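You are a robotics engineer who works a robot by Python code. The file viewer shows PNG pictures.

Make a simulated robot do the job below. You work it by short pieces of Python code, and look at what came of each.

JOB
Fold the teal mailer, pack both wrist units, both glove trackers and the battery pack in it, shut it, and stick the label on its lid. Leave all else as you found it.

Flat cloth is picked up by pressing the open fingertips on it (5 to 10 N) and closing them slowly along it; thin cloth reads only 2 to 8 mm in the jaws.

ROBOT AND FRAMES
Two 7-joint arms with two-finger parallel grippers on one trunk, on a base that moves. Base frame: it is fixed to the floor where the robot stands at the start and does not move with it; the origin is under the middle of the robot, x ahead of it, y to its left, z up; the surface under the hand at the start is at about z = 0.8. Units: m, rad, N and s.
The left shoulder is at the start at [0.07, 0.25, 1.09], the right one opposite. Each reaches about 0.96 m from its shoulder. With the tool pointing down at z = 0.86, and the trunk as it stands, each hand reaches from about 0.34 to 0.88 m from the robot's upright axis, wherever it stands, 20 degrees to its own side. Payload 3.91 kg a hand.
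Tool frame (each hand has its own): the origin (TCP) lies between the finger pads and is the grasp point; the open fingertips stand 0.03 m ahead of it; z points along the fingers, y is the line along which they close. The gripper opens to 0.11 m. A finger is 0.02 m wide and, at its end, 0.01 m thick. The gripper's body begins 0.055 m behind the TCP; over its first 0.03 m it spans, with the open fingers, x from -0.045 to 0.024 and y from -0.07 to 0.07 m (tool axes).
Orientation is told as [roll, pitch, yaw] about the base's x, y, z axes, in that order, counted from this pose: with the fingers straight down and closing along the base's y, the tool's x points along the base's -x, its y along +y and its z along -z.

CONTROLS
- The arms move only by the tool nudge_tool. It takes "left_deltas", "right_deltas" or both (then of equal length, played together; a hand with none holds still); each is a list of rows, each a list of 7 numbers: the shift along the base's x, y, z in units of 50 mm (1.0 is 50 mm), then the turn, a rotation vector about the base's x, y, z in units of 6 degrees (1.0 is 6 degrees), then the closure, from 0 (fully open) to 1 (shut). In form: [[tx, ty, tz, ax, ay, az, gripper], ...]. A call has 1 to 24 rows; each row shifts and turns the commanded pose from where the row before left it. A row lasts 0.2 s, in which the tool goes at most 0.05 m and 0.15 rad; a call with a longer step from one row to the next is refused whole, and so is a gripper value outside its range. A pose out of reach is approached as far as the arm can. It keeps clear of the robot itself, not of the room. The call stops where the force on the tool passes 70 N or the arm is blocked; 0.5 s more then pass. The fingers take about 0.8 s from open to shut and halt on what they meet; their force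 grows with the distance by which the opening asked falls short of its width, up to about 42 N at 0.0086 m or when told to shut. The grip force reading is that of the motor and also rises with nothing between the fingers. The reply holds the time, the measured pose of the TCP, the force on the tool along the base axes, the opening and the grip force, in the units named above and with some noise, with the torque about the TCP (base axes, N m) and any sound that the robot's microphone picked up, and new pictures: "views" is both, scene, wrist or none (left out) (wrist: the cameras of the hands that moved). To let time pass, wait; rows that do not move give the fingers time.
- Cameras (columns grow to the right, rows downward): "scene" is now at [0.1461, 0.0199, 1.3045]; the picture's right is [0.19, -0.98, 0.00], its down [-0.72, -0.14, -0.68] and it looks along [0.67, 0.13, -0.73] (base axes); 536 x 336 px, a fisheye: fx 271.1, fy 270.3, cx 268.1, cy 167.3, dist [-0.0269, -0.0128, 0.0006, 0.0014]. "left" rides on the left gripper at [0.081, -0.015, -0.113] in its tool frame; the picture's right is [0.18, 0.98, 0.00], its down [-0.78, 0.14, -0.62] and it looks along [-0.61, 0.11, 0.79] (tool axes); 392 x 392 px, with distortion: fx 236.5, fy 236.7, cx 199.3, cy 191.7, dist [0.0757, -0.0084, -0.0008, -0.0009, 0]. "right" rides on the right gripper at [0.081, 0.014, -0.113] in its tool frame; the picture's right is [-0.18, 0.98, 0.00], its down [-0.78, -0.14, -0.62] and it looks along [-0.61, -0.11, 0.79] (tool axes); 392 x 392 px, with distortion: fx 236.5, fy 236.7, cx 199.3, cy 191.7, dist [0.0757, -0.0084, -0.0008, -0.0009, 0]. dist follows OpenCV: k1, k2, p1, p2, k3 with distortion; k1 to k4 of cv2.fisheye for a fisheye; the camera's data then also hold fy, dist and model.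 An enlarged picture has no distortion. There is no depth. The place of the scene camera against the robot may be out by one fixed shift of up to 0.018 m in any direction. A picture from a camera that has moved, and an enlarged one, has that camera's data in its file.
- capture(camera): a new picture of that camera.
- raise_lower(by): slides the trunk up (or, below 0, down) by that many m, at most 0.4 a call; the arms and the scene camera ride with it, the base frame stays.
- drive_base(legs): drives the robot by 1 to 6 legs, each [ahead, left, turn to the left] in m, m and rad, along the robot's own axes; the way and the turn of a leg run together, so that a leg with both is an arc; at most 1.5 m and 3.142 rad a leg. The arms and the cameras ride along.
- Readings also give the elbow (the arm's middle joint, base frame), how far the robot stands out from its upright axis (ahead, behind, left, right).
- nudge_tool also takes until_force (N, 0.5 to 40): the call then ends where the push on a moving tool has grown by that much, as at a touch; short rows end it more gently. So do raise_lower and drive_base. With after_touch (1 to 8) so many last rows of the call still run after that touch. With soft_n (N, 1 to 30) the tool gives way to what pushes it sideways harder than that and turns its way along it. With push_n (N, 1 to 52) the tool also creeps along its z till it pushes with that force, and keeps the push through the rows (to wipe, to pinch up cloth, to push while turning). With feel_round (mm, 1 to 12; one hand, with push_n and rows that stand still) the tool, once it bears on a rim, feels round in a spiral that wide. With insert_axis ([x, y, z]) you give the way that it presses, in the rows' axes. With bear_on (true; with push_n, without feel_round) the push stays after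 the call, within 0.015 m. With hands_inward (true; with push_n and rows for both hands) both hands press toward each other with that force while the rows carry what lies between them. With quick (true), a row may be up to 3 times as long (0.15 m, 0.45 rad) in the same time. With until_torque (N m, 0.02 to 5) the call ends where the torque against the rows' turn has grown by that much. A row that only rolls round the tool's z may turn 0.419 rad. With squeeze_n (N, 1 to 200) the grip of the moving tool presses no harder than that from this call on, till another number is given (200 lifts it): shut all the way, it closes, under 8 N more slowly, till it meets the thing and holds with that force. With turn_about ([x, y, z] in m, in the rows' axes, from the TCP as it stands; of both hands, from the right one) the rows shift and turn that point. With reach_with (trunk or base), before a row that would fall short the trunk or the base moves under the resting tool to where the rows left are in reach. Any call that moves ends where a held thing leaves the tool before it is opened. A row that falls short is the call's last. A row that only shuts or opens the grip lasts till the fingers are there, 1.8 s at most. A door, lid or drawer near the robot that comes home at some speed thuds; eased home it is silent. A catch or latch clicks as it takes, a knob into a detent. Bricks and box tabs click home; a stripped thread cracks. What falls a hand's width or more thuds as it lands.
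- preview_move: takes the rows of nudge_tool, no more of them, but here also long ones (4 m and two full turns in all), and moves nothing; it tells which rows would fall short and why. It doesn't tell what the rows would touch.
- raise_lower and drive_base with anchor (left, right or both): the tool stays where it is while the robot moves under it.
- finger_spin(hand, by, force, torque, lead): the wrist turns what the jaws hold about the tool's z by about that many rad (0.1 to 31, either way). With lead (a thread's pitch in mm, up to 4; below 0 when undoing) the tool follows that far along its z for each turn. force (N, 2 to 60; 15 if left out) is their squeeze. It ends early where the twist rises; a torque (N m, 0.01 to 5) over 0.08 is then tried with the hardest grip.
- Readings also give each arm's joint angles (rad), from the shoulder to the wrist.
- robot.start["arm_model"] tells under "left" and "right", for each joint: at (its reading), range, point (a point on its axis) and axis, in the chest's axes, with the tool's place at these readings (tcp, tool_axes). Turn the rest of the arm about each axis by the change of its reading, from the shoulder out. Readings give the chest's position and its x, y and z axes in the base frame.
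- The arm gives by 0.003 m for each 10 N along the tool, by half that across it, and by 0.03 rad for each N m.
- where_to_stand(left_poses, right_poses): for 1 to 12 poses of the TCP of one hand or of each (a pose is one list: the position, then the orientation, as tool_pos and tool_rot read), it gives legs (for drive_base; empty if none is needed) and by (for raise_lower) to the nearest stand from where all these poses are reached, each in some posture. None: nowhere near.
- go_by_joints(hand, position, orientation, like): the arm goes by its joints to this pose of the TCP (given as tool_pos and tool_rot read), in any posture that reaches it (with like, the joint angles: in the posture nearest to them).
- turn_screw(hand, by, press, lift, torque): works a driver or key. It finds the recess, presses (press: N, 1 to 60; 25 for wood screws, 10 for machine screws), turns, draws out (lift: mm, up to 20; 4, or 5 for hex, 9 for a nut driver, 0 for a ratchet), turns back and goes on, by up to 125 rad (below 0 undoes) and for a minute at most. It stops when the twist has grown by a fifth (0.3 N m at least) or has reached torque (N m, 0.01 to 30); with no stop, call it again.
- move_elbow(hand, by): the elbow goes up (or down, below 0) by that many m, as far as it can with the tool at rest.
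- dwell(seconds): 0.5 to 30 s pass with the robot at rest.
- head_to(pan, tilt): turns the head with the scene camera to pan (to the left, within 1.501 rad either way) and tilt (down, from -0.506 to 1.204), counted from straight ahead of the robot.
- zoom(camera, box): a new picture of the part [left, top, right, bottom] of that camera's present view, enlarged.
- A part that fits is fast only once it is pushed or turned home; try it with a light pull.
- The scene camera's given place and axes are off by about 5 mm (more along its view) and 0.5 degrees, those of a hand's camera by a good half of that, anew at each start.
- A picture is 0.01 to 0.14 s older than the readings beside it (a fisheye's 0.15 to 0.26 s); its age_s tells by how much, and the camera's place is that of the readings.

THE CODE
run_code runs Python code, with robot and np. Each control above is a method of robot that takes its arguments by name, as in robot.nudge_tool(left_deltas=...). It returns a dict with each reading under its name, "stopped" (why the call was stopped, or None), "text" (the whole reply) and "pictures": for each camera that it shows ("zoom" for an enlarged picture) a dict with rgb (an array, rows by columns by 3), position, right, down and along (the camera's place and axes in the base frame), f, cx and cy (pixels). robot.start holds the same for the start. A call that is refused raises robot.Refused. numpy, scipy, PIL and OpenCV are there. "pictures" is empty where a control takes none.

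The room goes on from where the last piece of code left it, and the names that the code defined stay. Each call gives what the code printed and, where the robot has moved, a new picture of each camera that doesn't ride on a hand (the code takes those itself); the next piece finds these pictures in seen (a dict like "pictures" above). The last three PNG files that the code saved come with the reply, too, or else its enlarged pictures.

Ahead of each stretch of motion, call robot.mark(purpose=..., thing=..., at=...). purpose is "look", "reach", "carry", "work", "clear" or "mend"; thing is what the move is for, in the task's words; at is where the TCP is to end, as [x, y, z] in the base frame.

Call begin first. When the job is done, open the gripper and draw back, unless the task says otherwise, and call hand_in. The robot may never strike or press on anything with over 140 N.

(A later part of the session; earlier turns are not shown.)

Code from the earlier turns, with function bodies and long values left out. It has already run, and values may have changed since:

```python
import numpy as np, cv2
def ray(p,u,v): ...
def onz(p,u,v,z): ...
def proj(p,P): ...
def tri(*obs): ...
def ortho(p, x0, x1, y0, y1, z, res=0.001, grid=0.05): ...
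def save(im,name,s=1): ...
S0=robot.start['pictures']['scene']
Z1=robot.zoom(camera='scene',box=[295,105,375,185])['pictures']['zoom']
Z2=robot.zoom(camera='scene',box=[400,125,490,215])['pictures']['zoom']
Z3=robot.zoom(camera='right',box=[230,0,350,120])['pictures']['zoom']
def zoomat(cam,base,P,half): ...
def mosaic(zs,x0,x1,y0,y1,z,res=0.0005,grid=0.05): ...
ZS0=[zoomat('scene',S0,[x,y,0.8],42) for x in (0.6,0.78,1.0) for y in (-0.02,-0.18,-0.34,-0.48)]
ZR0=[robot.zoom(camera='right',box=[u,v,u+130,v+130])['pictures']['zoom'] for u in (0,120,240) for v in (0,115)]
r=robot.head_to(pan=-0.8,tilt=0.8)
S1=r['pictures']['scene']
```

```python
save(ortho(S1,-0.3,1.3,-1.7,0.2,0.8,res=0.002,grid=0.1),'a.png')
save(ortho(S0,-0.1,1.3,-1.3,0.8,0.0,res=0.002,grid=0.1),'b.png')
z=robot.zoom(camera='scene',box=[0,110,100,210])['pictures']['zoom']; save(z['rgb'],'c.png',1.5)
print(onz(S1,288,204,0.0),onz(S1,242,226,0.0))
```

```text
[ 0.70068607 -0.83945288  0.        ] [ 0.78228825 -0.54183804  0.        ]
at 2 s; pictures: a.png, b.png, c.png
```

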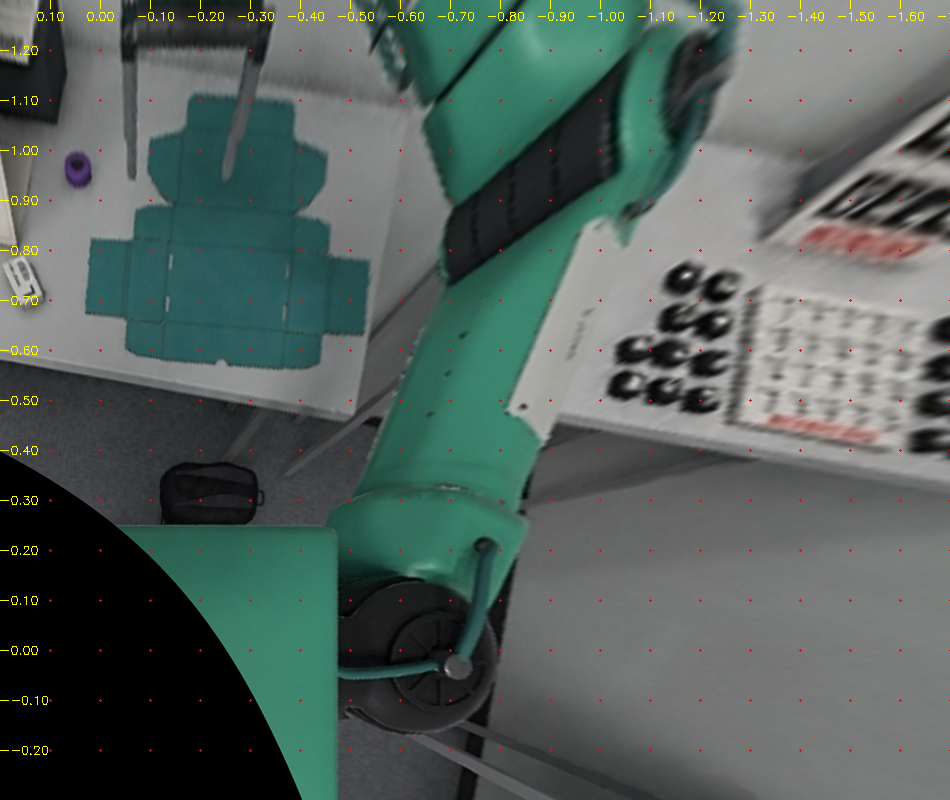

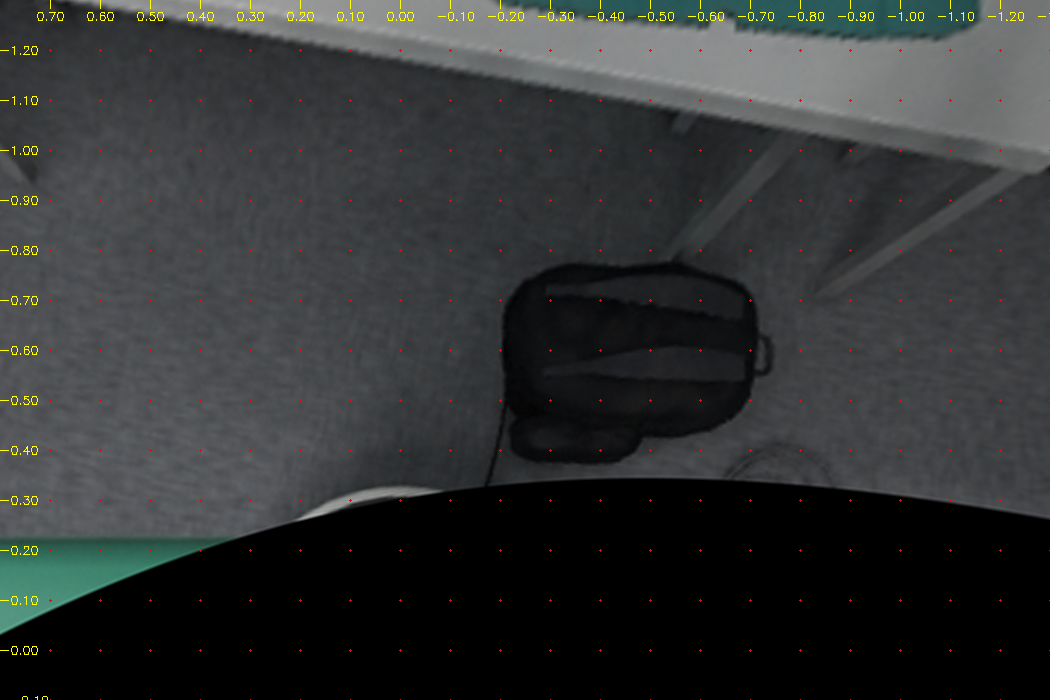

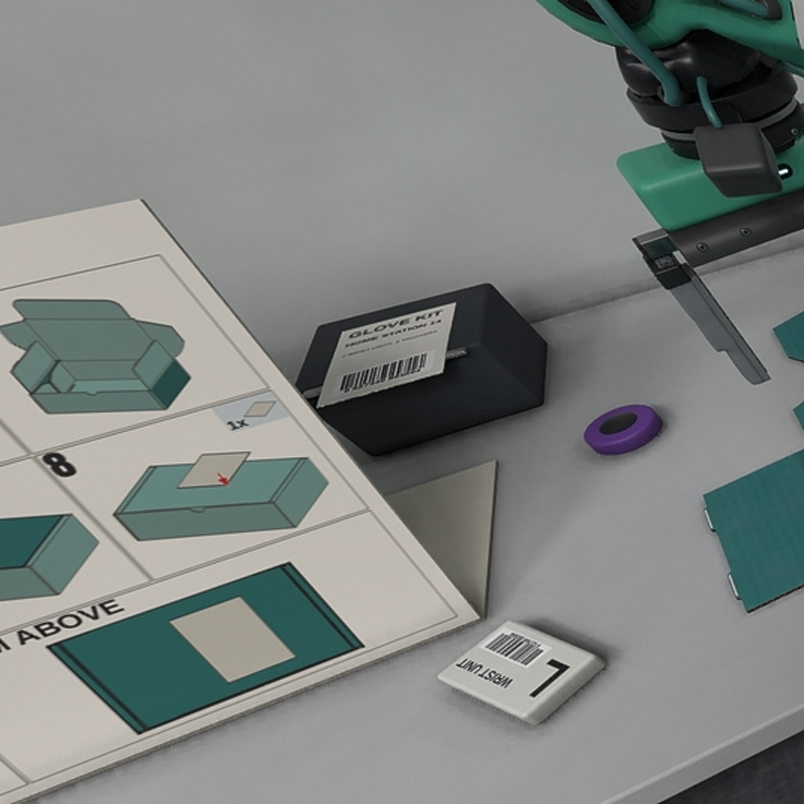

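```python
z=robot.zoom(camera='scene',box=[45,30,165,160])['pictures']['zoom']; save(z['rgb'],'a.png',2); ZH=z
z=robot.zoom(camera='right',box=[270,110,390,230])['pictures']['zoom']; save(z['rgb'],'b.png',2); ZF=z
z=robot.zoom(camera='left',box=[20,110,140,230])['pictures']['zoom']; save(z['rgb'],'c.png',2)
```

```text
at 2 s; pictures: a.png, b.png, c.png
```

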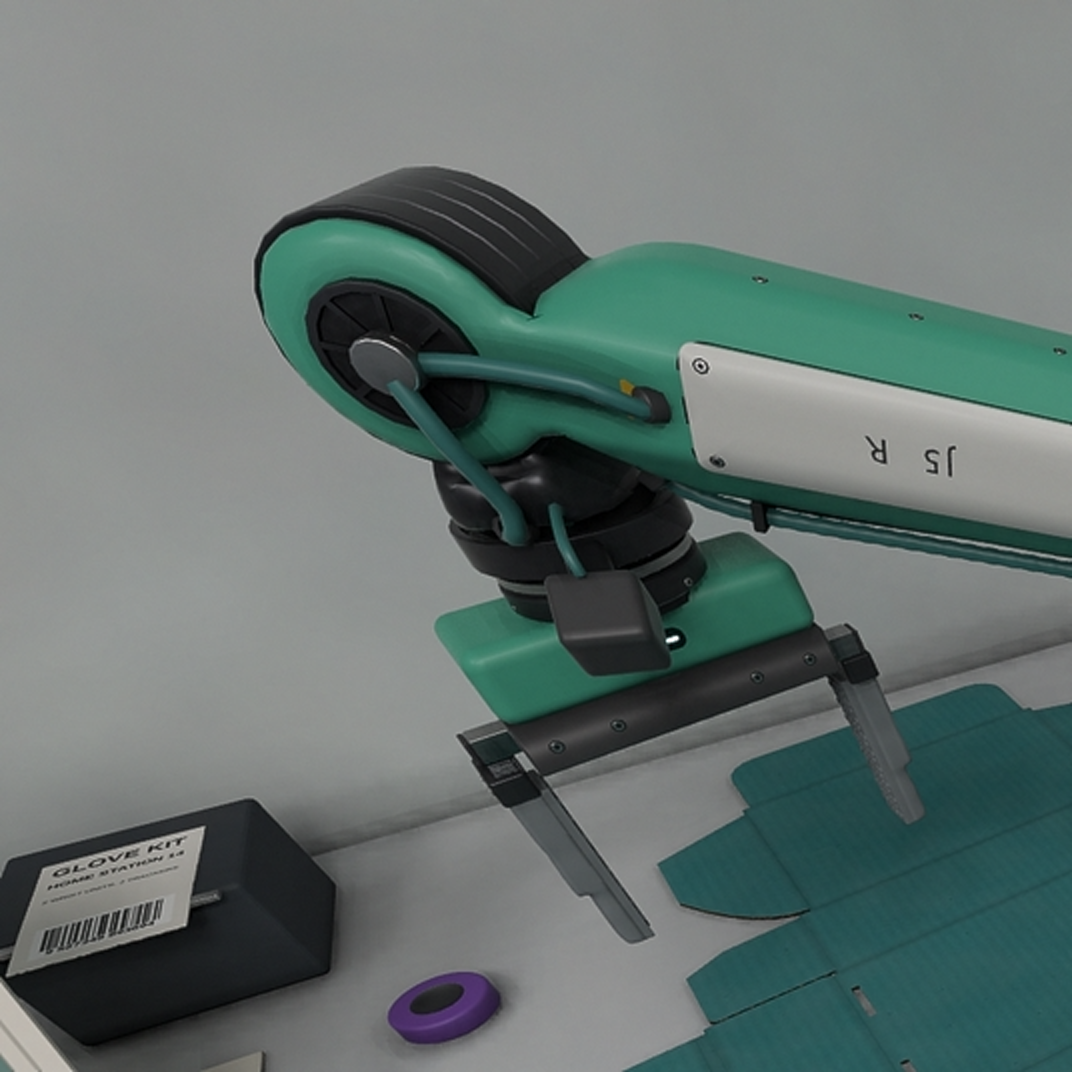

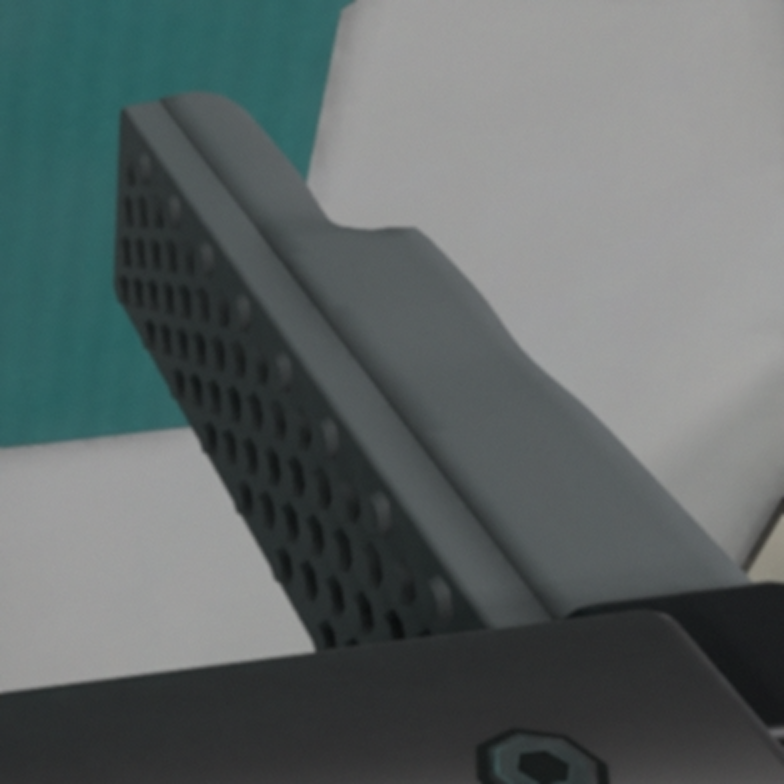

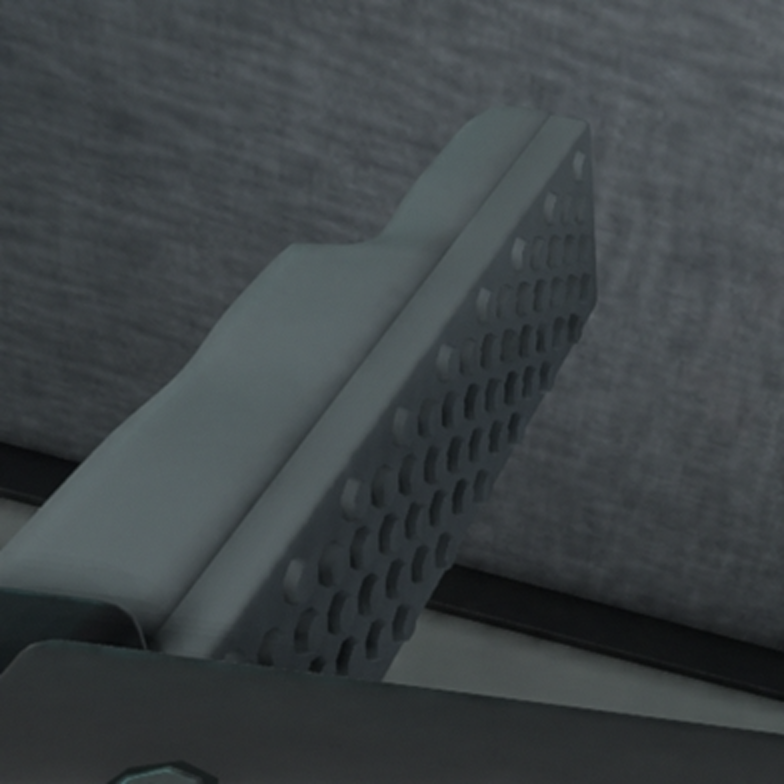

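```python
from scipy.spatial.transform import Rotation as Rot, Slerp
RD=np.diag([-1.,1.,-1.])
def Rof(rpy): return Rot.from_euler('xyz',rpy).as_matrix()@RD
def rpyof(R): return Rot.from_matrix(R@RD).as_euler('xyz')
def unit(a): a=np.array(a,float); return a/np.linalg.norm(a)
def Rzy(z,y):
    z=unit(z); y=np.array(y,float); y=unit(y-z*(y@z)); return np.stack([np.cross(y,z),y,z],1)
def rot(axis,deg): return Rot.from_rotvec(unit(axis)*np.radians(deg)).as_matrix()
ST={'last':r}
cmd={}; grip={'left':0.,'right':0.}
def meas(h,rr=None):
    rr=rr or ST['last']; return np.array(rr[h+'_tool_pos'],float),Rof(rr[h+'_tool_rot'])
def sync(*hs):
    for h in hs or ('left','right'): cmd[h]=meas(h)
def show(rr=None,hs=('left','right')):
    rr=rr or ST['last']
    for h in hs:
        p,R=meas(h,rr); e=(p-cmd[h][0])*1000; er=np.degrees(Rot.from_matrix(R@cmd[h][1].T).as_rotvec())
        print(h,'p',np.round(p,4),'err mm',np.round(e,1),'deg',np.round(er,1),'F',rr[h+'_ft_force'],'T',rr[h+'_wrist_torque'],'w',rr[h+'_gripper_width'],'gf',rr[h+'_gripper_force'],'q',np.round(rr[h+'_joint angles'],2))
    extra=[l for l in rr['text'].split('\n') if not any(l.startswith(k) for k in ('time','left_','right_','trunk travel','robot x','stands','chest','head pan'))]
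    print('t',rr['time'],'stopped',rr['stopped'],extra)
def densify(start,g0,wps,v=0.035,w=0.12):
    # wps: list of (p,R,g[,n]) ; returns list of (p,R,g)
    out=[]; p0,R0_=start
    for wp in wps:
        p,R,g=wp[:3]; p=p0 if p is None else np.array(p,float); R=R0_ if R is None else R; g=g0 if g is None else g
        rv=Rot.from_matrix(R@R0_.T).as_rotvec()
        n=max(1,int(np.ceil(max(np.linalg.norm(p-p0)/v,np.linalg.norm(rv)/w)-1e-9)))
        if len(wp)>3: n=max(n,wp[3])
        for i in range(1,n+1):
            s=i/n; out.append((p0+(p-p0)*s,Rot.from_rotvec(rv*s).as_matrix()@R0_,g0+(g-g0)*s))
        p0,R0_,g0=p,R,g
    return out
def smooth(start,path,k=1):
    P=np.array([start[0]]+[q[0] for q in path])
    for _ in range(k): P[1:-1]=0.25*P[:-2]+0.5*P[1:-1]+0.25*P[2:]
    return [(P[i+1],q[1],q[2]) for i,q in enumerate(path)]
def resample(start,g0,path,n):
    full=[(start[0],start[1],g0)]+path; m=len(path); out=[]
    for i in range(1,n+1):
        s=i*m/n; k=min(int(s),m-1); f=s-k; a,b_=full[k],full[k+1]
        rv=Rot.from_matrix(b_[1]@a[1].T).as_rotvec()
        out.append((a[0]+(b_[0]-a[0])*f,Rot.from_rotvec(rv*f).as_matrix()@a[1],a[2]+(b_[2]-a[2])*f))
    return out
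def torows(start,path):
    rows=[]; p0,R0_=start
    for p,R,g in path:
        rows.append([float(x) for x in (p-p0)/0.05]+[float(x) for x in np.degrees(Rot.from_matrix(R@R0_.T).as_rotvec())/6]+[float(np.clip(g,0,1))]); p0,R0_=p,R
    return rows
def plan(left=None,right=None,v=0.035,w=0.12,sm=0):
    P={}
    for h,wps in (('left',left),('right',right)):
        if wps:
            P[h]=densify(cmd[h],grip[h],wps,v,w)
            if sm: P[h]=smooth(cmd[h],P[h],sm)
    n=max(len(x) for x in P.values())
    for h in P:
        if len(P[h])<n: P[h]=resample(cmd[h],grip[h],P[h],n)
    return P
def preview(P):
    n=max(len(x) for x in P.values()); kw={}
    for h in P:
        pa=P[h] if n<=24 else resample(cmd[h],grip[h],P[h],24)
        kw[h+'_deltas']=torows(cmd[h],pa)
    rr=robot.preview_move(**kw); print('preview',n,'rows:',rr['text'][:900]); return rr
def run(P,quiet=False,**kw):
    n=max(len(x) for x in P.values()); k=int(np.ceil(n/24)); sz=int(np.ceil(n/k)); views=kw.pop('views',None)
    for i in range(0,n,sz):
        a={h+'_deltas':torows(cmd[h],P[h][i:i+sz]) for h in P}
        if views and i+sz>=n: a['views']=views
        rr=robot.nudge_tool(**a,**kw); ST['last']=rr
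        for h in P:
            q=P[h][i:i+sz][-1]; cmd[h]=(q[0],q[1]); grip[h]=q[2]
        if rr['stopped'] or 'push_n' in kw or 'soft_n' in kw:
            sync(*P.keys())
        if rr['stopped']: break
    if not quiet: show(rr,tuple(P.keys()))
    return rr
def go(left=None,right=None,v=0.035,w=0.12,sm=0,**kw): return run(plan(left,right,v,w,sm),**kw)
def mark(purpose,thing,at): robot.mark(purpose=purpose,thing=thing,at=[float(x) for x in at])
# arm model
AM=robot.start['arm_model']
def fk(h,q,rr=None,chest=None):
    rr=rr or ST['last']; m=AM[h]
    C,CA=(np.array(rr['chest position']),np.array(rr['chest axes']).T) if chest is None else chest
    R=np.eye(3); t=np.zeros(3); pts=[]; axs=[]
    for i in range(7):
        a=np.array(m['axis'][i]); c=np.array(m['point'][i])
        pts.append(C+CA@(R@c+t)); axs.append(CA@R@a)
        Ri=Rot.from_rotvec(unit(a)*(q[i]-m['at'][i])).as_matrix()
        t=t+R@(c-Ri@c); R=R@Ri
    return C+CA@(R@np.array(m['tcp'])+t),CA@R@np.array(m['tool_axes']).T,np.array(pts),np.array(axs)
sync()
for h in cmd:
    p,R,pts,_=fk(h,r[h+'_joint angles']); print(h,p,cmd[h][0],np.round(R-cmd[h][1],3).max())
print(r['text'])
```

```text
left [0.29305322 0.61856846 0.99770673] [0.2954 0.6208 0.9967] 0.005
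right [ 0.64943783 -0.1222942   1.01063369] [ 0.6517 -0.12    1.0108] 0.003
time: 1.7
left_tool_pos: [0.2954, 0.6208, 0.9967]
left_tool_rot: [-0.001, 0.002, -0.001]
left_ft_force: [-0.2, 0.3, 0.3]
left_wrist_torque: [0.0, 0.0, 0.01]
left_gripper_width: 0.1098
left_gripper_force: 0.1
left_joint angles: [0.859, 2.14, -0.916, 2.026, 1.908, -1.435, -0.014]
left_elbow: [-0.0734, 0.5965, 1.2311]
right_tool_pos: [0.6517, -0.12, 1.0108]
right_tool_rot: [-0.002, 0.002, 0.002]
right_ft_force: [-0.3, 0.4, 0.7]
right_wrist_torque: [0.03, -0.02, 0.04]
right_gripper_width: 0.1097
right_gripper_force: 0.0
right_joint angles: [1.574, 0.452, -1.281, 1.449, -1.606, 1.861, -2.149]
right_elbow: [0.4367, -0.4095, 1.097]
trunk travel left (down, up): [-0.525, 0.415]
robot x, y, heading: [0.0034, -0.0027, -0.0]
stands out: [0.706, 0.29, 0.691, 0.488]
chest position: [0.0034, 0.0008, 1.0885]
chest axes: [[1.0, 0.0, -0.0028], [0.0, 1.0, -0.0014], [0.0028, 0.0014, 1.0]]
head pan, tilt: [-0.799, 0.801]
at 2 s; pictures: none, as the robot has not moved
```

```python
mark('reach','teal mailer',[0.655,-0.37,1.11])
r=robot.drive_base(legs=[[0.04,-0.155,-0.15]]); print(r['stopped'],r['robot x, y, heading'])
r=robot.raise_lower(by=0.1)
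r=robot.head_to(pan=0.0,tilt=0.80); ST['last']=r; sync(); print(r['text'])
S2=r['pictures']['scene']
ZS=[zoomat('scene',S2,[x,y,0.8],40) for x in (0.6,0.78,1.0) for y in (-0.02,-0.18,-0.34,-0.48)]
save(mosaic(ZS,0.47,1.17,-0.58,0.1,0.803),'m1.png')
z=zoomat('scene',S2,[1.0,0.3,0.85],70); save(z['rgb'],'a.png',2)
```

```text
None [0.0278, -0.1596, -0.15]
time: 6.8
left_tool_pos: [0.4122, 0.4129, 1.0974]
left_tool_rot: [-0.001, 0.001, -0.15]
left_ft_force: [0.0, 0.3, 0.3]
left_wrist_torque: [-0.01, 0.04, 0.0]
left_gripper_width: 0.1098
left_gripper_force: 0.0
left_joint angles: [0.855, 2.143, -0.911, 2.025, 1.911, -1.436, -0.017]
left_elbow: [0.0434, 0.4439, 1.3307]
right_tool_pos: [0.6547, -0.3726, 1.1101]
right_tool_rot: [-0.001, 0.002, -0.15]
right_ft_force: [0.2, 0.0, 0.4]
right_wrist_torque: [0.0, 0.0, 0.03]
right_gripper_width: 0.1097
right_gripper_force: 0.0
right_joint angles: [1.578, 0.452, -1.283, 1.449, -1.602, 1.861, -2.149]
right_elbow: [0.3958, -0.628, 1.1957]
trunk travel left (down, up): [-0.625, 0.315]
robot x, y, heading: [0.0278, -0.1594, -0.148]
stands out: [0.706, 0.29, 0.691, 0.488]
chest position: [0.0316, -0.1555, 1.1884]
chest axes: [[0.9887, -0.1502, -0.0028], [0.1502, 0.9887, -0.0014], [0.003, 0.001, 1.0]]
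head pan, tilt: [-0.002, 0.801]
at 7 s; pictures: scene, m1.png, a.png
```

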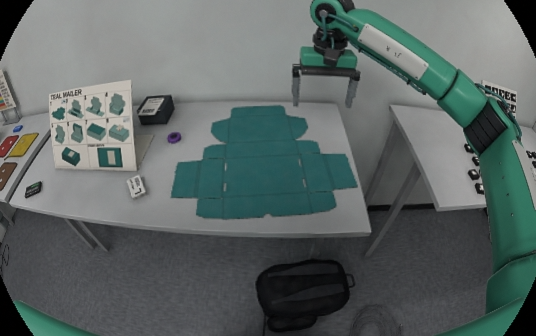

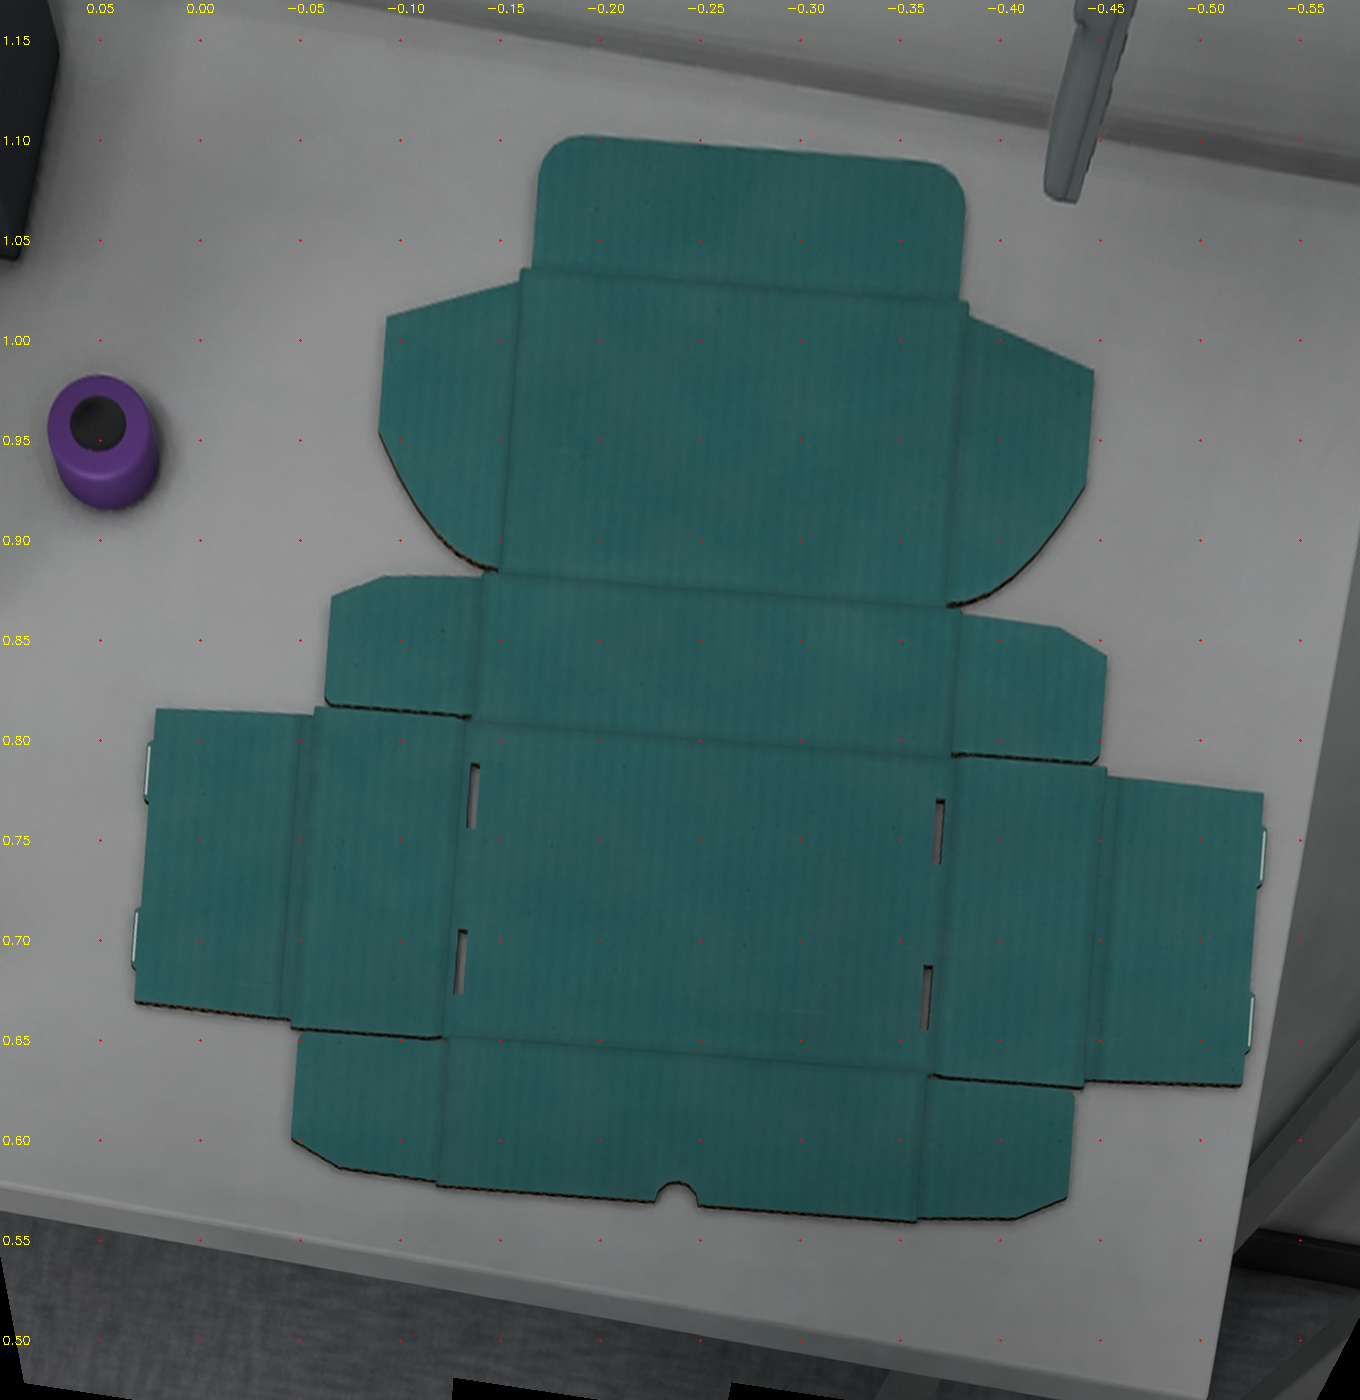

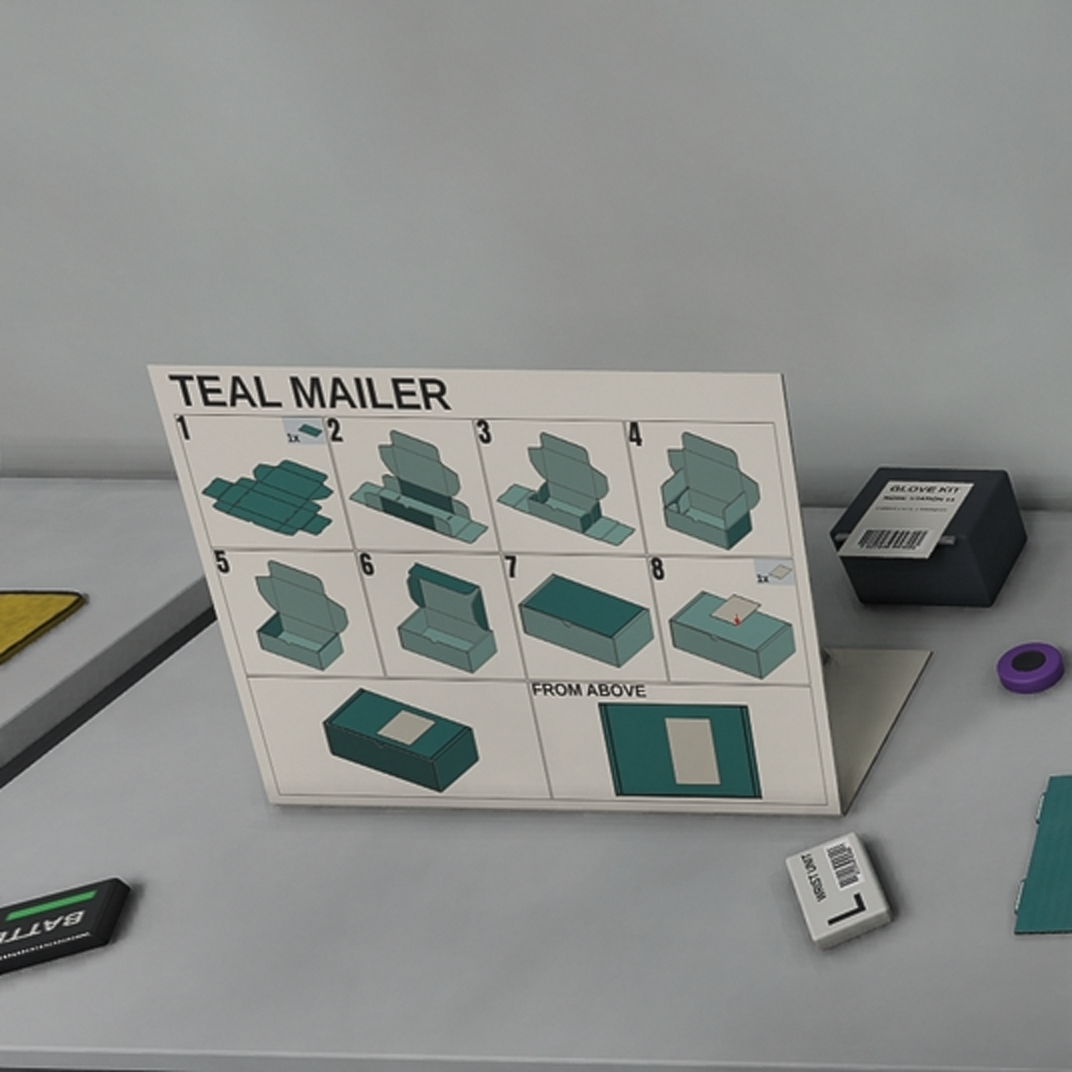

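```python
BX={'o':np.array([0.718,-0.2495,0.80]),'psi':-4.26}
def Bd(u,v,w): return rot([0,0,1],BX['psi'])@np.array([u,v,w],float)
def Bp(u,v,w): return BX['o']+Bd(u,v,w)
def toB(P): return rot([0,0,1],BX['psi']).T@(np.array(P,float)-BX['o'])
def gof(width): return float(np.clip(1-width/0.11,0,1))
def tipPose(P,R,loc=(0,0,0.03)): return np.array(P)-R@np.array(loc,float)
def cs(d): return np.cos(np.radians(d)),np.sin(np.radians(d))
c,s=cs(25)
Rhold=Rzy(Bd(0,s,-c),Bd(0,c,s))
def Rfront(al):
    c,s=cs(al); return Rzy(Bd(s,0,-c),Bd(c,0,s))
WL=0.03
pr=tipPose(Bp(0.01,-0.045,0.025),Rhold)
pl=tipPose(Bp(-0.170,0.035,0.03),Rfront(12),(0,-WL/2,0.03))
P=plan(left=[(pl+np.array([-0.03,0.1,0.08]),Rfront(12),gof(WL)),(pl,None,None)],right=[(pr+np.array([0,-0.02,0.06]),Rhold,1.0),(pr,None,None)],v=0.042,sm=2)
rr=preview(P); print(rr.keys())
```

```text
preview 18 rows: every row is in reach
dict_keys(['stopped', 'text', 'every row is in reach', 'pictures'])
at 7 s; pictures: scene
```

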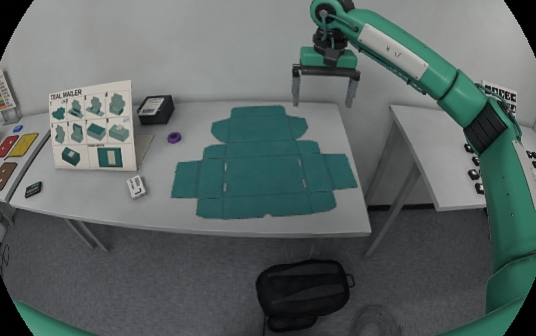

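```python
mark('reach','teal mailer: front wall',pl)
r=run(P,views='both')
save(np.hstack([r['pictures']['left']['rgb'],r['pictures']['right']['rgb']]),'a.png',2)
save(r['pictures']['scene']['rgb'],'b.png',2)
```

```text
left p [ 0.5581 -0.205   0.8631] err mm [-1.4 -2.4  0.6] deg [ 0.2  0.1 -0. ] F [-0.2, 0.3, 0.0] T [0.02, 0.02, -0.01] w 0.03 gf 0.1 q [ 1.06  0.4  -1.35  1.86  0.91 -1.68 -0.14]
right p [ 0.7209 -0.3108  0.8522] err mm [-2.8 -3.   0. ] deg [-0.1 -0.  -0. ] F [0.3, -1.2, -0.2] T [0.05, 0.02, 0.0] w 0.0001 gf 33.0 q [ 1.19  0.34 -1.31  1.14 -1.6   1.26 -2.52]
t 11.5 stopped None ["left joints allow a turn about the tool's z of: [3.142, -3.491]", "right joints allow a turn about the tool's z of: [5.585, -0.349]"]
at 12 s; pictures: scene, a.png, b.png
```

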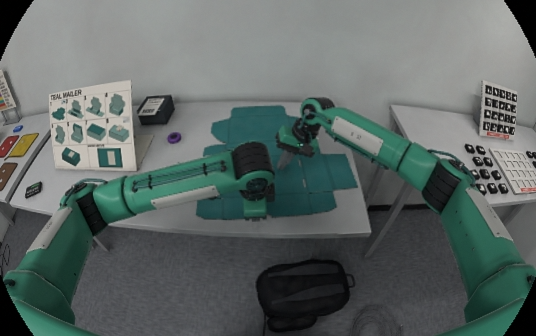

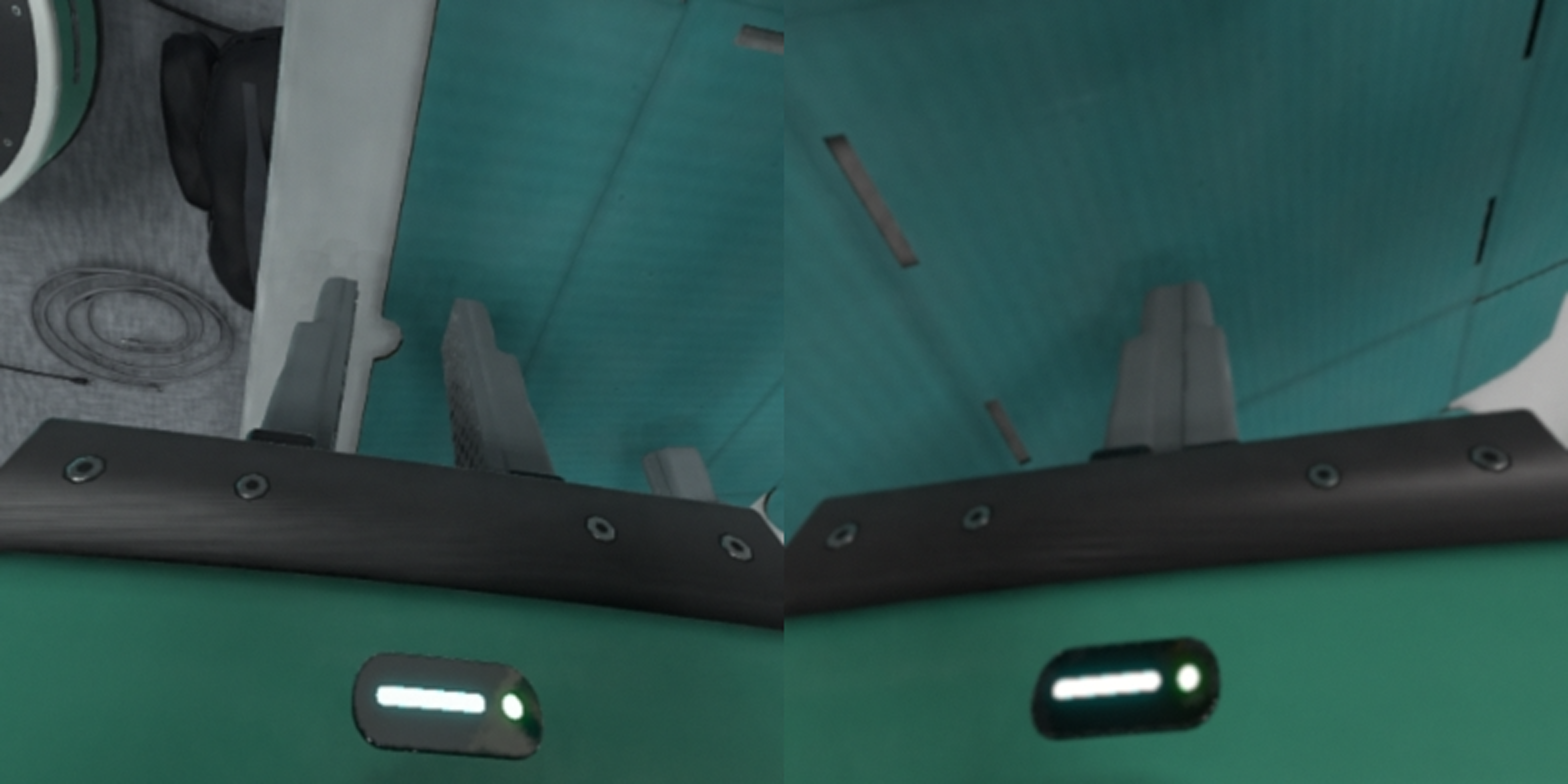

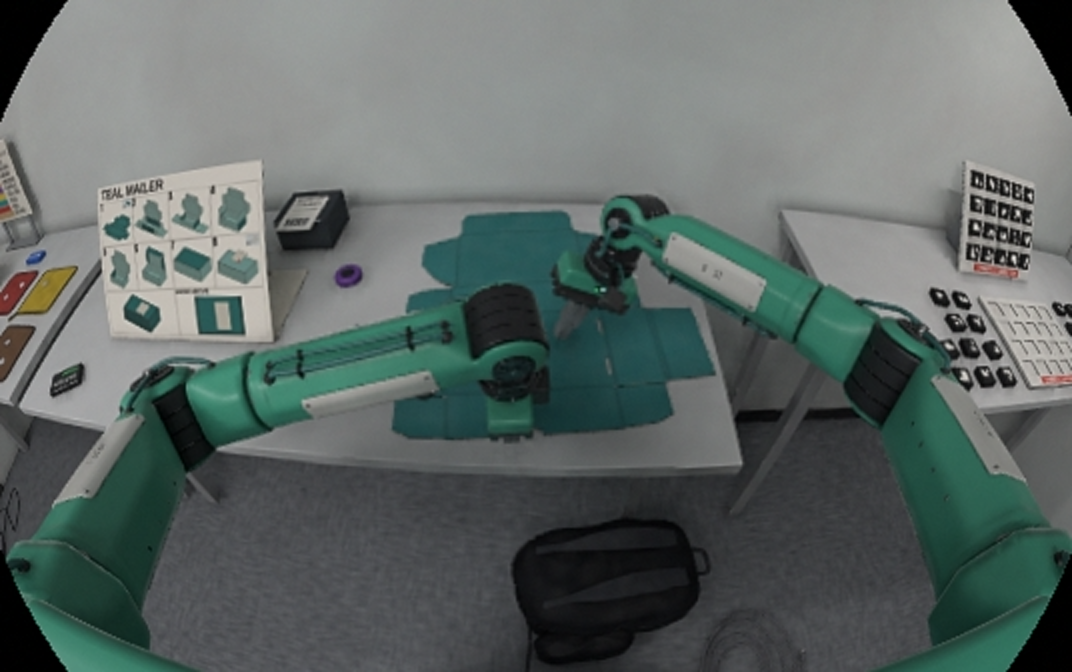

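```python
def m2b(c,r_):
    P=np.array([1.17-r_*0.0005,0.1-c*0.0005,0.8])-np.array([0.7209,-0.2496,0.8]); return np.round((rot([0,0,1],-4.26).T@P)[:2]*1000,1)
for n,pt in dict(BL=(467,721),FL=(442,1039),BR=(956,757),FR=(932,1076),fwL=(437,1185),fwR=(916,1220),earFL1=(340,1167),earFL2=(292,1138),earFL3=(299,1036),sideL=(292,1027),sideLb=(316,707),innerLf=(136,1002),innerLb=(157,709),slot1=(475,764),slot1b=(471,828),slot2=(463,930),slot2b=(458,994),bwL=(483,573),bwR=(962,609),dustL0=(498,570),dustL1=(380,432),dustL2=(388,317),dustL3=(520,282),lidL=(522,268),lidR=(968,302),tuckL=(533,269),tuckR=(959,300),tuckT=(750,147),dustR0=(947,605),dustR1=(1085,488),dustR2=(1094,371),earBL1=(386,576),earBL2=(332,597),earBL3=(325,700),sideRf=(1084,1086),innerRf=(1242,1084),innerRb=(1263,793),stripL=(283,1018)).items(): print(n,m2b(*pt))
```

```text
BL [ 79.7 122.4]
FL [-79.8 123. ]
BR [  79.9 -122.8]
FR [ -80.  -122.7]
fwL [-152.7  120.1]
fwR [-152.4 -120.1]
earFL1 [-147.4  169.1]
earFL2 [-134.7  194.1]
earFL3 [-83.6 194.4]
sideL [-79.3 198.3]
sideLb [ 81.1 198.2]
innerLf [-72.7 277. ]
innerLb [ 74.2 277.4]
slot1 [ 58.6 116.8]
slot1b [ 26.5 116.4]
slot2 [-24.6 116.6]
slot2b [-56.7 116.7]
bwL [154.1 119.9]
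bwR [ 154.  -120.3]
dustL0 [156.2 112.5]
dustL1 [220.6 176.5]
dustL2 [278.2 176.8]
dustL3 [300.6 112.2]
lidL [307.6 111.8]
lidR [ 307.3 -111.9]
tuckL [307.6 106.2]
tuckR [ 307.9 -107.3]
tuckT [376.4   2.6]
dustR0 [ 155.4 -112.7]
dustR1 [ 218.9 -177.1]
dustR2 [ 277.5 -177.3]
earBL1 [149.  168.1]
earBL2 [136.5 194.3]
earBL3 [ 84.9 193.9]
sideRf [ -79.3 -198.8]
innerRf [ -72.5 -277.6]
innerRb [  73.4 -277.2]
stripL [-75.2 203.1]
at 12 s; pictures: none, as the robot has not moved
```

```python
A0=dict(front=0,back=0,lid=0,tuck=0,dL=0,dR=0,eFL=0,eFR=0,eBL=0,eBR=0,sL=0,sR=0,tL=0,tR=0,iL=0,iR=0)
HU,HV,ZH_=0.0798,0.1227,0.001
def hinge(pt,ax,deg):
    T=np.eye(4); Rr=rot(ax,deg); p=np.array([pt[0],pt[1],ZH_]); T[:3,:3]=Rr; T[:3,3]=p-Rr@p; return T
def frames(a):
    a={**A0,**a}; F={'base':np.eye(4)}
    F['front']=hinge((-HU,0),(0,1,0),a['front'])
    F['back']=hinge((HU,0),(0,-1,0),a['back'])
    F['lid']=F['back']@hinge((0.154,0),(0,-1,0),a['lid'])
    F['tuck']=F['lid']@hinge((0.3075,0),(0,-1,0),a['tuck'])
    for S,s in (('L',1),('R',-1)):
        F['d'+S]=F['lid']@hinge((0,s*0.112),(s,0,0),a['d'+S])
        F['eF'+S]=F['front']@hinge((0,s*0.120),(s,0,0),a['eF'+S])
        F['eB'+S]=F['back']@hinge((0,s*0.120),(s,0,0),a['eB'+S])
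        F['s'+S]=hinge((0,s*HV),(s,0,0),a['s'+S])
        F['t'+S]=F['s'+S]@hinge((0,s*0.1984),(s,0,0),a['t'+S])
        F['i'+S]=F['t'+S]@hinge((0,s*0.2044),(s,0,0),a['i'+S])
    return F
POLY={'base':[(-HU,-HV),(-HU,HV),(HU,HV),(HU,-HV)],
 'front':[(-HU,-.12),(-HU,.12),(-.153,.12),(-.153,.011),(-.146,.008),(-.143,0),(-.146,-.008),(-.153,-.011),(-.153,-.12)],
 'back':[(HU,-.12),(HU,.12),(.154,.12),(.154,-.12)],
 'lid':[(.154,-.112),(.154,.112),(.3075,.112),(.3075,-.112)],
 'tuck':[(.3075,-.1068),(.3075,.1068),(.356,.1068),(.370,.101),(.376,.086),(.376,-.086),(.370,-.101),(.356,-.1068)]}
for S,s in (('L',1),('R',-1)):
    POLY['d'+S]=[(u,s*v) for u,v in [(.156,.112),(.161,.131),(.178,.150),(.219,.1768),(.278,.1768),(.3005,.112)]]
    e=[(.0825,.12),(.0825,.191),(.085,.194),(.1355,.194),(.148,.1685),(.151,.12)]
    POLY['eF'+S]=[(-u,s*v) for u,v in e]; POLY['eB'+S]=[(u,s*v) for u,v in e]
    POLY['s'+S]=[(u,s*v) for u,v in [(-HU,HV),(-HU,.1984),(HU,.1984),(HU,HV)]]
    POLY['t'+S]=[(u,s*v) for u,v in [(-.076,.1984),(-.076,.2044),(.076,.2044),(.076,.1984)]]
    POLY['i'+S]=[(u,s*v) for u,v in [(-.076,.2044),(-.0735,.277),(.0735,.277),(.076,.2044)]]
SLOTS=[[(a,s*.1147),(b_,s*.1147),(b_,s*.1187),(a,s*.1187)] for s in (1,-1) for a,b_ in ((.0255,.0575),(-.0255,-.0575))]
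def Wp(T,uv,w=0.002): return Bp(*(T@np.array([uv[0],uv[1],w,1]))[:3])
def overlay(p,a={},s=2,only=None,col=(255,255,0)):
    im=cv2.resize(np.ascontiguousarray(p['rgb']),None,fx=s,fy=s,interpolation=cv2.INTER_CUBIC); F=frames(a)
    items=[(k,POLY[k]) for k in POLY if only is None or k in only]+[('base',sl) for sl in SLOTS]
    for k,pl_ in items:
        pts=np.array([Wp(F[k],q) for q in pl_]); n=len(pts)
        for i in range(n):
            L=np.linspace(pts[i],pts[(i+1)%n],14); d=L-p['position']; ok=(d@p['along'])/np.linalg.norm(d,axis=1)>0.55
            if ok.sum()<2: continue
            uv=(proj(p,L[ok])+0.5)*s-0.5
            cv2.polylines(im,[np.round(uv*16).astype(np.int32)],False,col,1,cv2.LINE_AA,4)
    return im
save(np.hstack([overlay(r['pictures']['left']),overlay(r['pictures']['right'])]),'a.png')
```

```text
at 12 s; pictures: a.png
```

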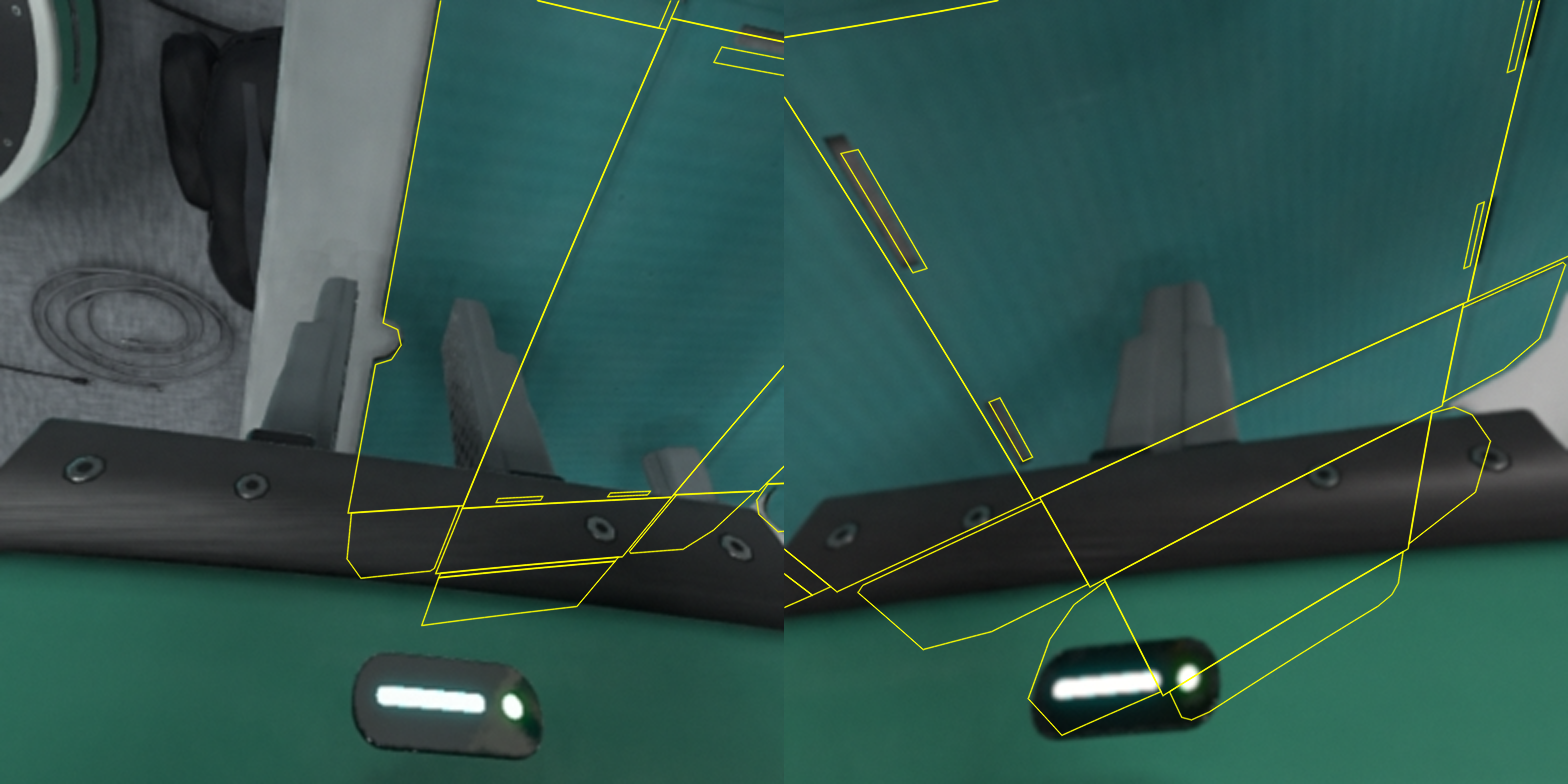

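```python
sync()
def lowest(h,rr=None,w=None):
    p,R=meas(h,rr); w=(rr or ST['last'])[h+'_gripper_width'] if w is None else w
    pts=[p+R@np.array([x,s*(w/2+y),0.03]) for x in(-.01,.01) for y in (0,0.008) for s in (1,-1)]
    return min(q[2] for q in pts)
mark('work','teal mailer: hold its base down',cmd['right'][0]-[0,0,0.02])
r=go(right=[(cmd['right'][0]-[0,0,0.026],None,None,8)],until_force=5)
print(lowest('right'))
mark('reach','teal mailer: front wall',cmd['left'][0]-[0,0,0.025])
r=go(left=[(cmd['left'][0]+Bd(0.006,0,-0.018),None,None,2)],quiet=True)
r=go(left=[(cmd['left'][0]-[0,0,0.014],None,None,10)],until_force=2)
print(lowest('left')); show()
```

```text
right p [ 0.7221 -0.3101  0.8342] err mm [0. 0. 0.] deg [0. 0. 0.] F [1.2, -0.6, 2.0] T [0.0, -0.03, 0.02] w 0.0001 gf 32.4 q [ 1.17  0.33 -1.32  1.1  -1.6   1.24 -2.55]
t 13.7 stopped stopped in row 8 (right hand): the force on the tool changed by as much as was asked; the commanded pose now lies on the row's line, as far along as the tool got ["right joints allow a turn about the tool's z of: [5.585, -0.349]", "stopped in row 8 (right hand): the force on the tool changed by as much as was asked; the commanded pose now lies on the row's line, as far along as the tool got"]
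0.8035862335954908
left p [ 0.5645 -0.207   0.8334] err mm [0. 0. 0.] deg [0. 0. 0.] F [0.9, 0.1, -0.3] T [0.04, -0.01, 0.0] w 0.03 gf 0.0 q [ 1.03  0.39 -1.37  1.81  0.87 -1.63 -0.17]
t 17.1 stopped stopped in row 10 (left hand): the force on the tool changed by as much as was asked; the commanded pose now lies on the row's line, as far along as the tool got ["left joints allow a turn about the tool's z of: [3.142, -4.014]", "stopped in row 10 (left hand): the force on the tool changed by as much as was asked; the commanded pose now lies on the row's line, as far along as the tool got"]
0.7992870619923775
left p [ 0.5645 -0.207   0.8334] err mm [0. 0. 0.] deg [0. 0. 0.] F [0.9, 0.1, -0.3] T [0.04, -0.01, 0.0] w 0.03 gf 0.0 q [ 1.03  0.39 -1.37  1.81  0.87 -1.63 -0.17]
right p [ 0.7213 -0.3116  0.8343] err mm [-0.8 -1.5  0.1] deg [0. 0. 0.] F [-0.2, -0.4, 1.4] T [0.04, -0.02, 0.01] w 0.0001 gf 32.4 q [ 1.17  0.34 -1.32  1.11 -1.6   1.24 -2.55]
t 17.1 stopped stopped in row 10 (left hand): the force on the tool changed by as much as was asked; the commanded pose now lies on the row's line, as far along as the tool got ["left joints allow a turn about the tool's z of: [3.142, -4.014]", "stopped in row 10 (left hand): the force on the tool changed by as much as was asked; the commanded pose now lies on the row's line, as far along as the tool got"]
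at 17 s; pictures: scene
```

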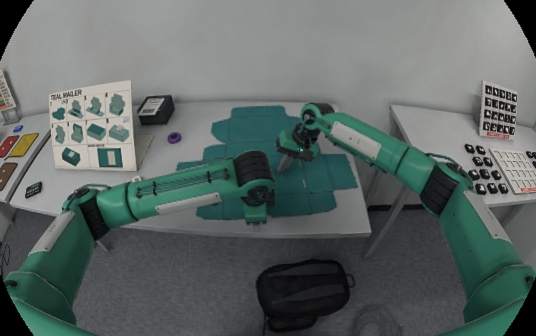

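```python
print(r['text'])
def cap(c):
    return robot.capture(camera=c)['pictures'][c]
def zm(c,box): return robot.zoom(camera=c,box=box)['pictures']['zoom']
z=zm('left',[140,100,260,220]); save(z['rgb'],'a.png',2)
BX['o'][2]=0.802
pL=cap('left');pR=cap('right')
save(np.hstack([overlay(pL),overlay(pR)]),'b.png')
```

```text
time: 17.1
left_tool_pos: [0.5645, -0.207, 0.8334]
left_tool_rot: [0.208, 0.001, -1.647]
left_ft_force: [0.9, 0.1, -0.3]
left_wrist_torque: [0.04, -0.01, 0.0]
left_gripper_width: 0.03
left_gripper_force: 0.0
left_joint angles: [1.028, 0.393, -1.368, 1.812, 0.871, -1.63, -0.168]
left_elbow: [0.4757, 0.1665, 0.9995]
right_tool_pos: [0.7213, -0.3116, 0.8343]
right_tool_rot: [0.434, -0.001, -0.075]
right_ft_force: [-0.2, -0.4, 1.4]
right_wrist_torque: [0.04, -0.02, 0.01]
right_gripper_width: 0.0001
right_gripper_force: 32.4
right_joint angles: [1.169, 0.335, -1.319, 1.108, -1.604, 1.236, -2.552]
right_elbow: [0.3951, -0.5791, 1.0446]
left joints allow a turn about the tool's z of: [3.142, -4.014]
trunk travel left (down, up): [-0.625, 0.315]
robot x, y, heading: [0.0278, -0.1594, -0.148]
stands out: [0.771, 0.29, 0.454, 0.446]
chest position: [0.0333, -0.1575, 1.1894]
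chest axes: [[0.9886, -0.1502, -0.0044], [0.1502, 0.9887, 0.0001], [0.0043, -0.0007, 1.0]]
head pan, tilt: [-0.002, 0.801]
stopped in row 10 (left hand): the force on the tool changed by as much as was asked; the commanded pose now lies on the row's line, as far along as the tool got
at 17 s; pictures: a.png, b.png
```

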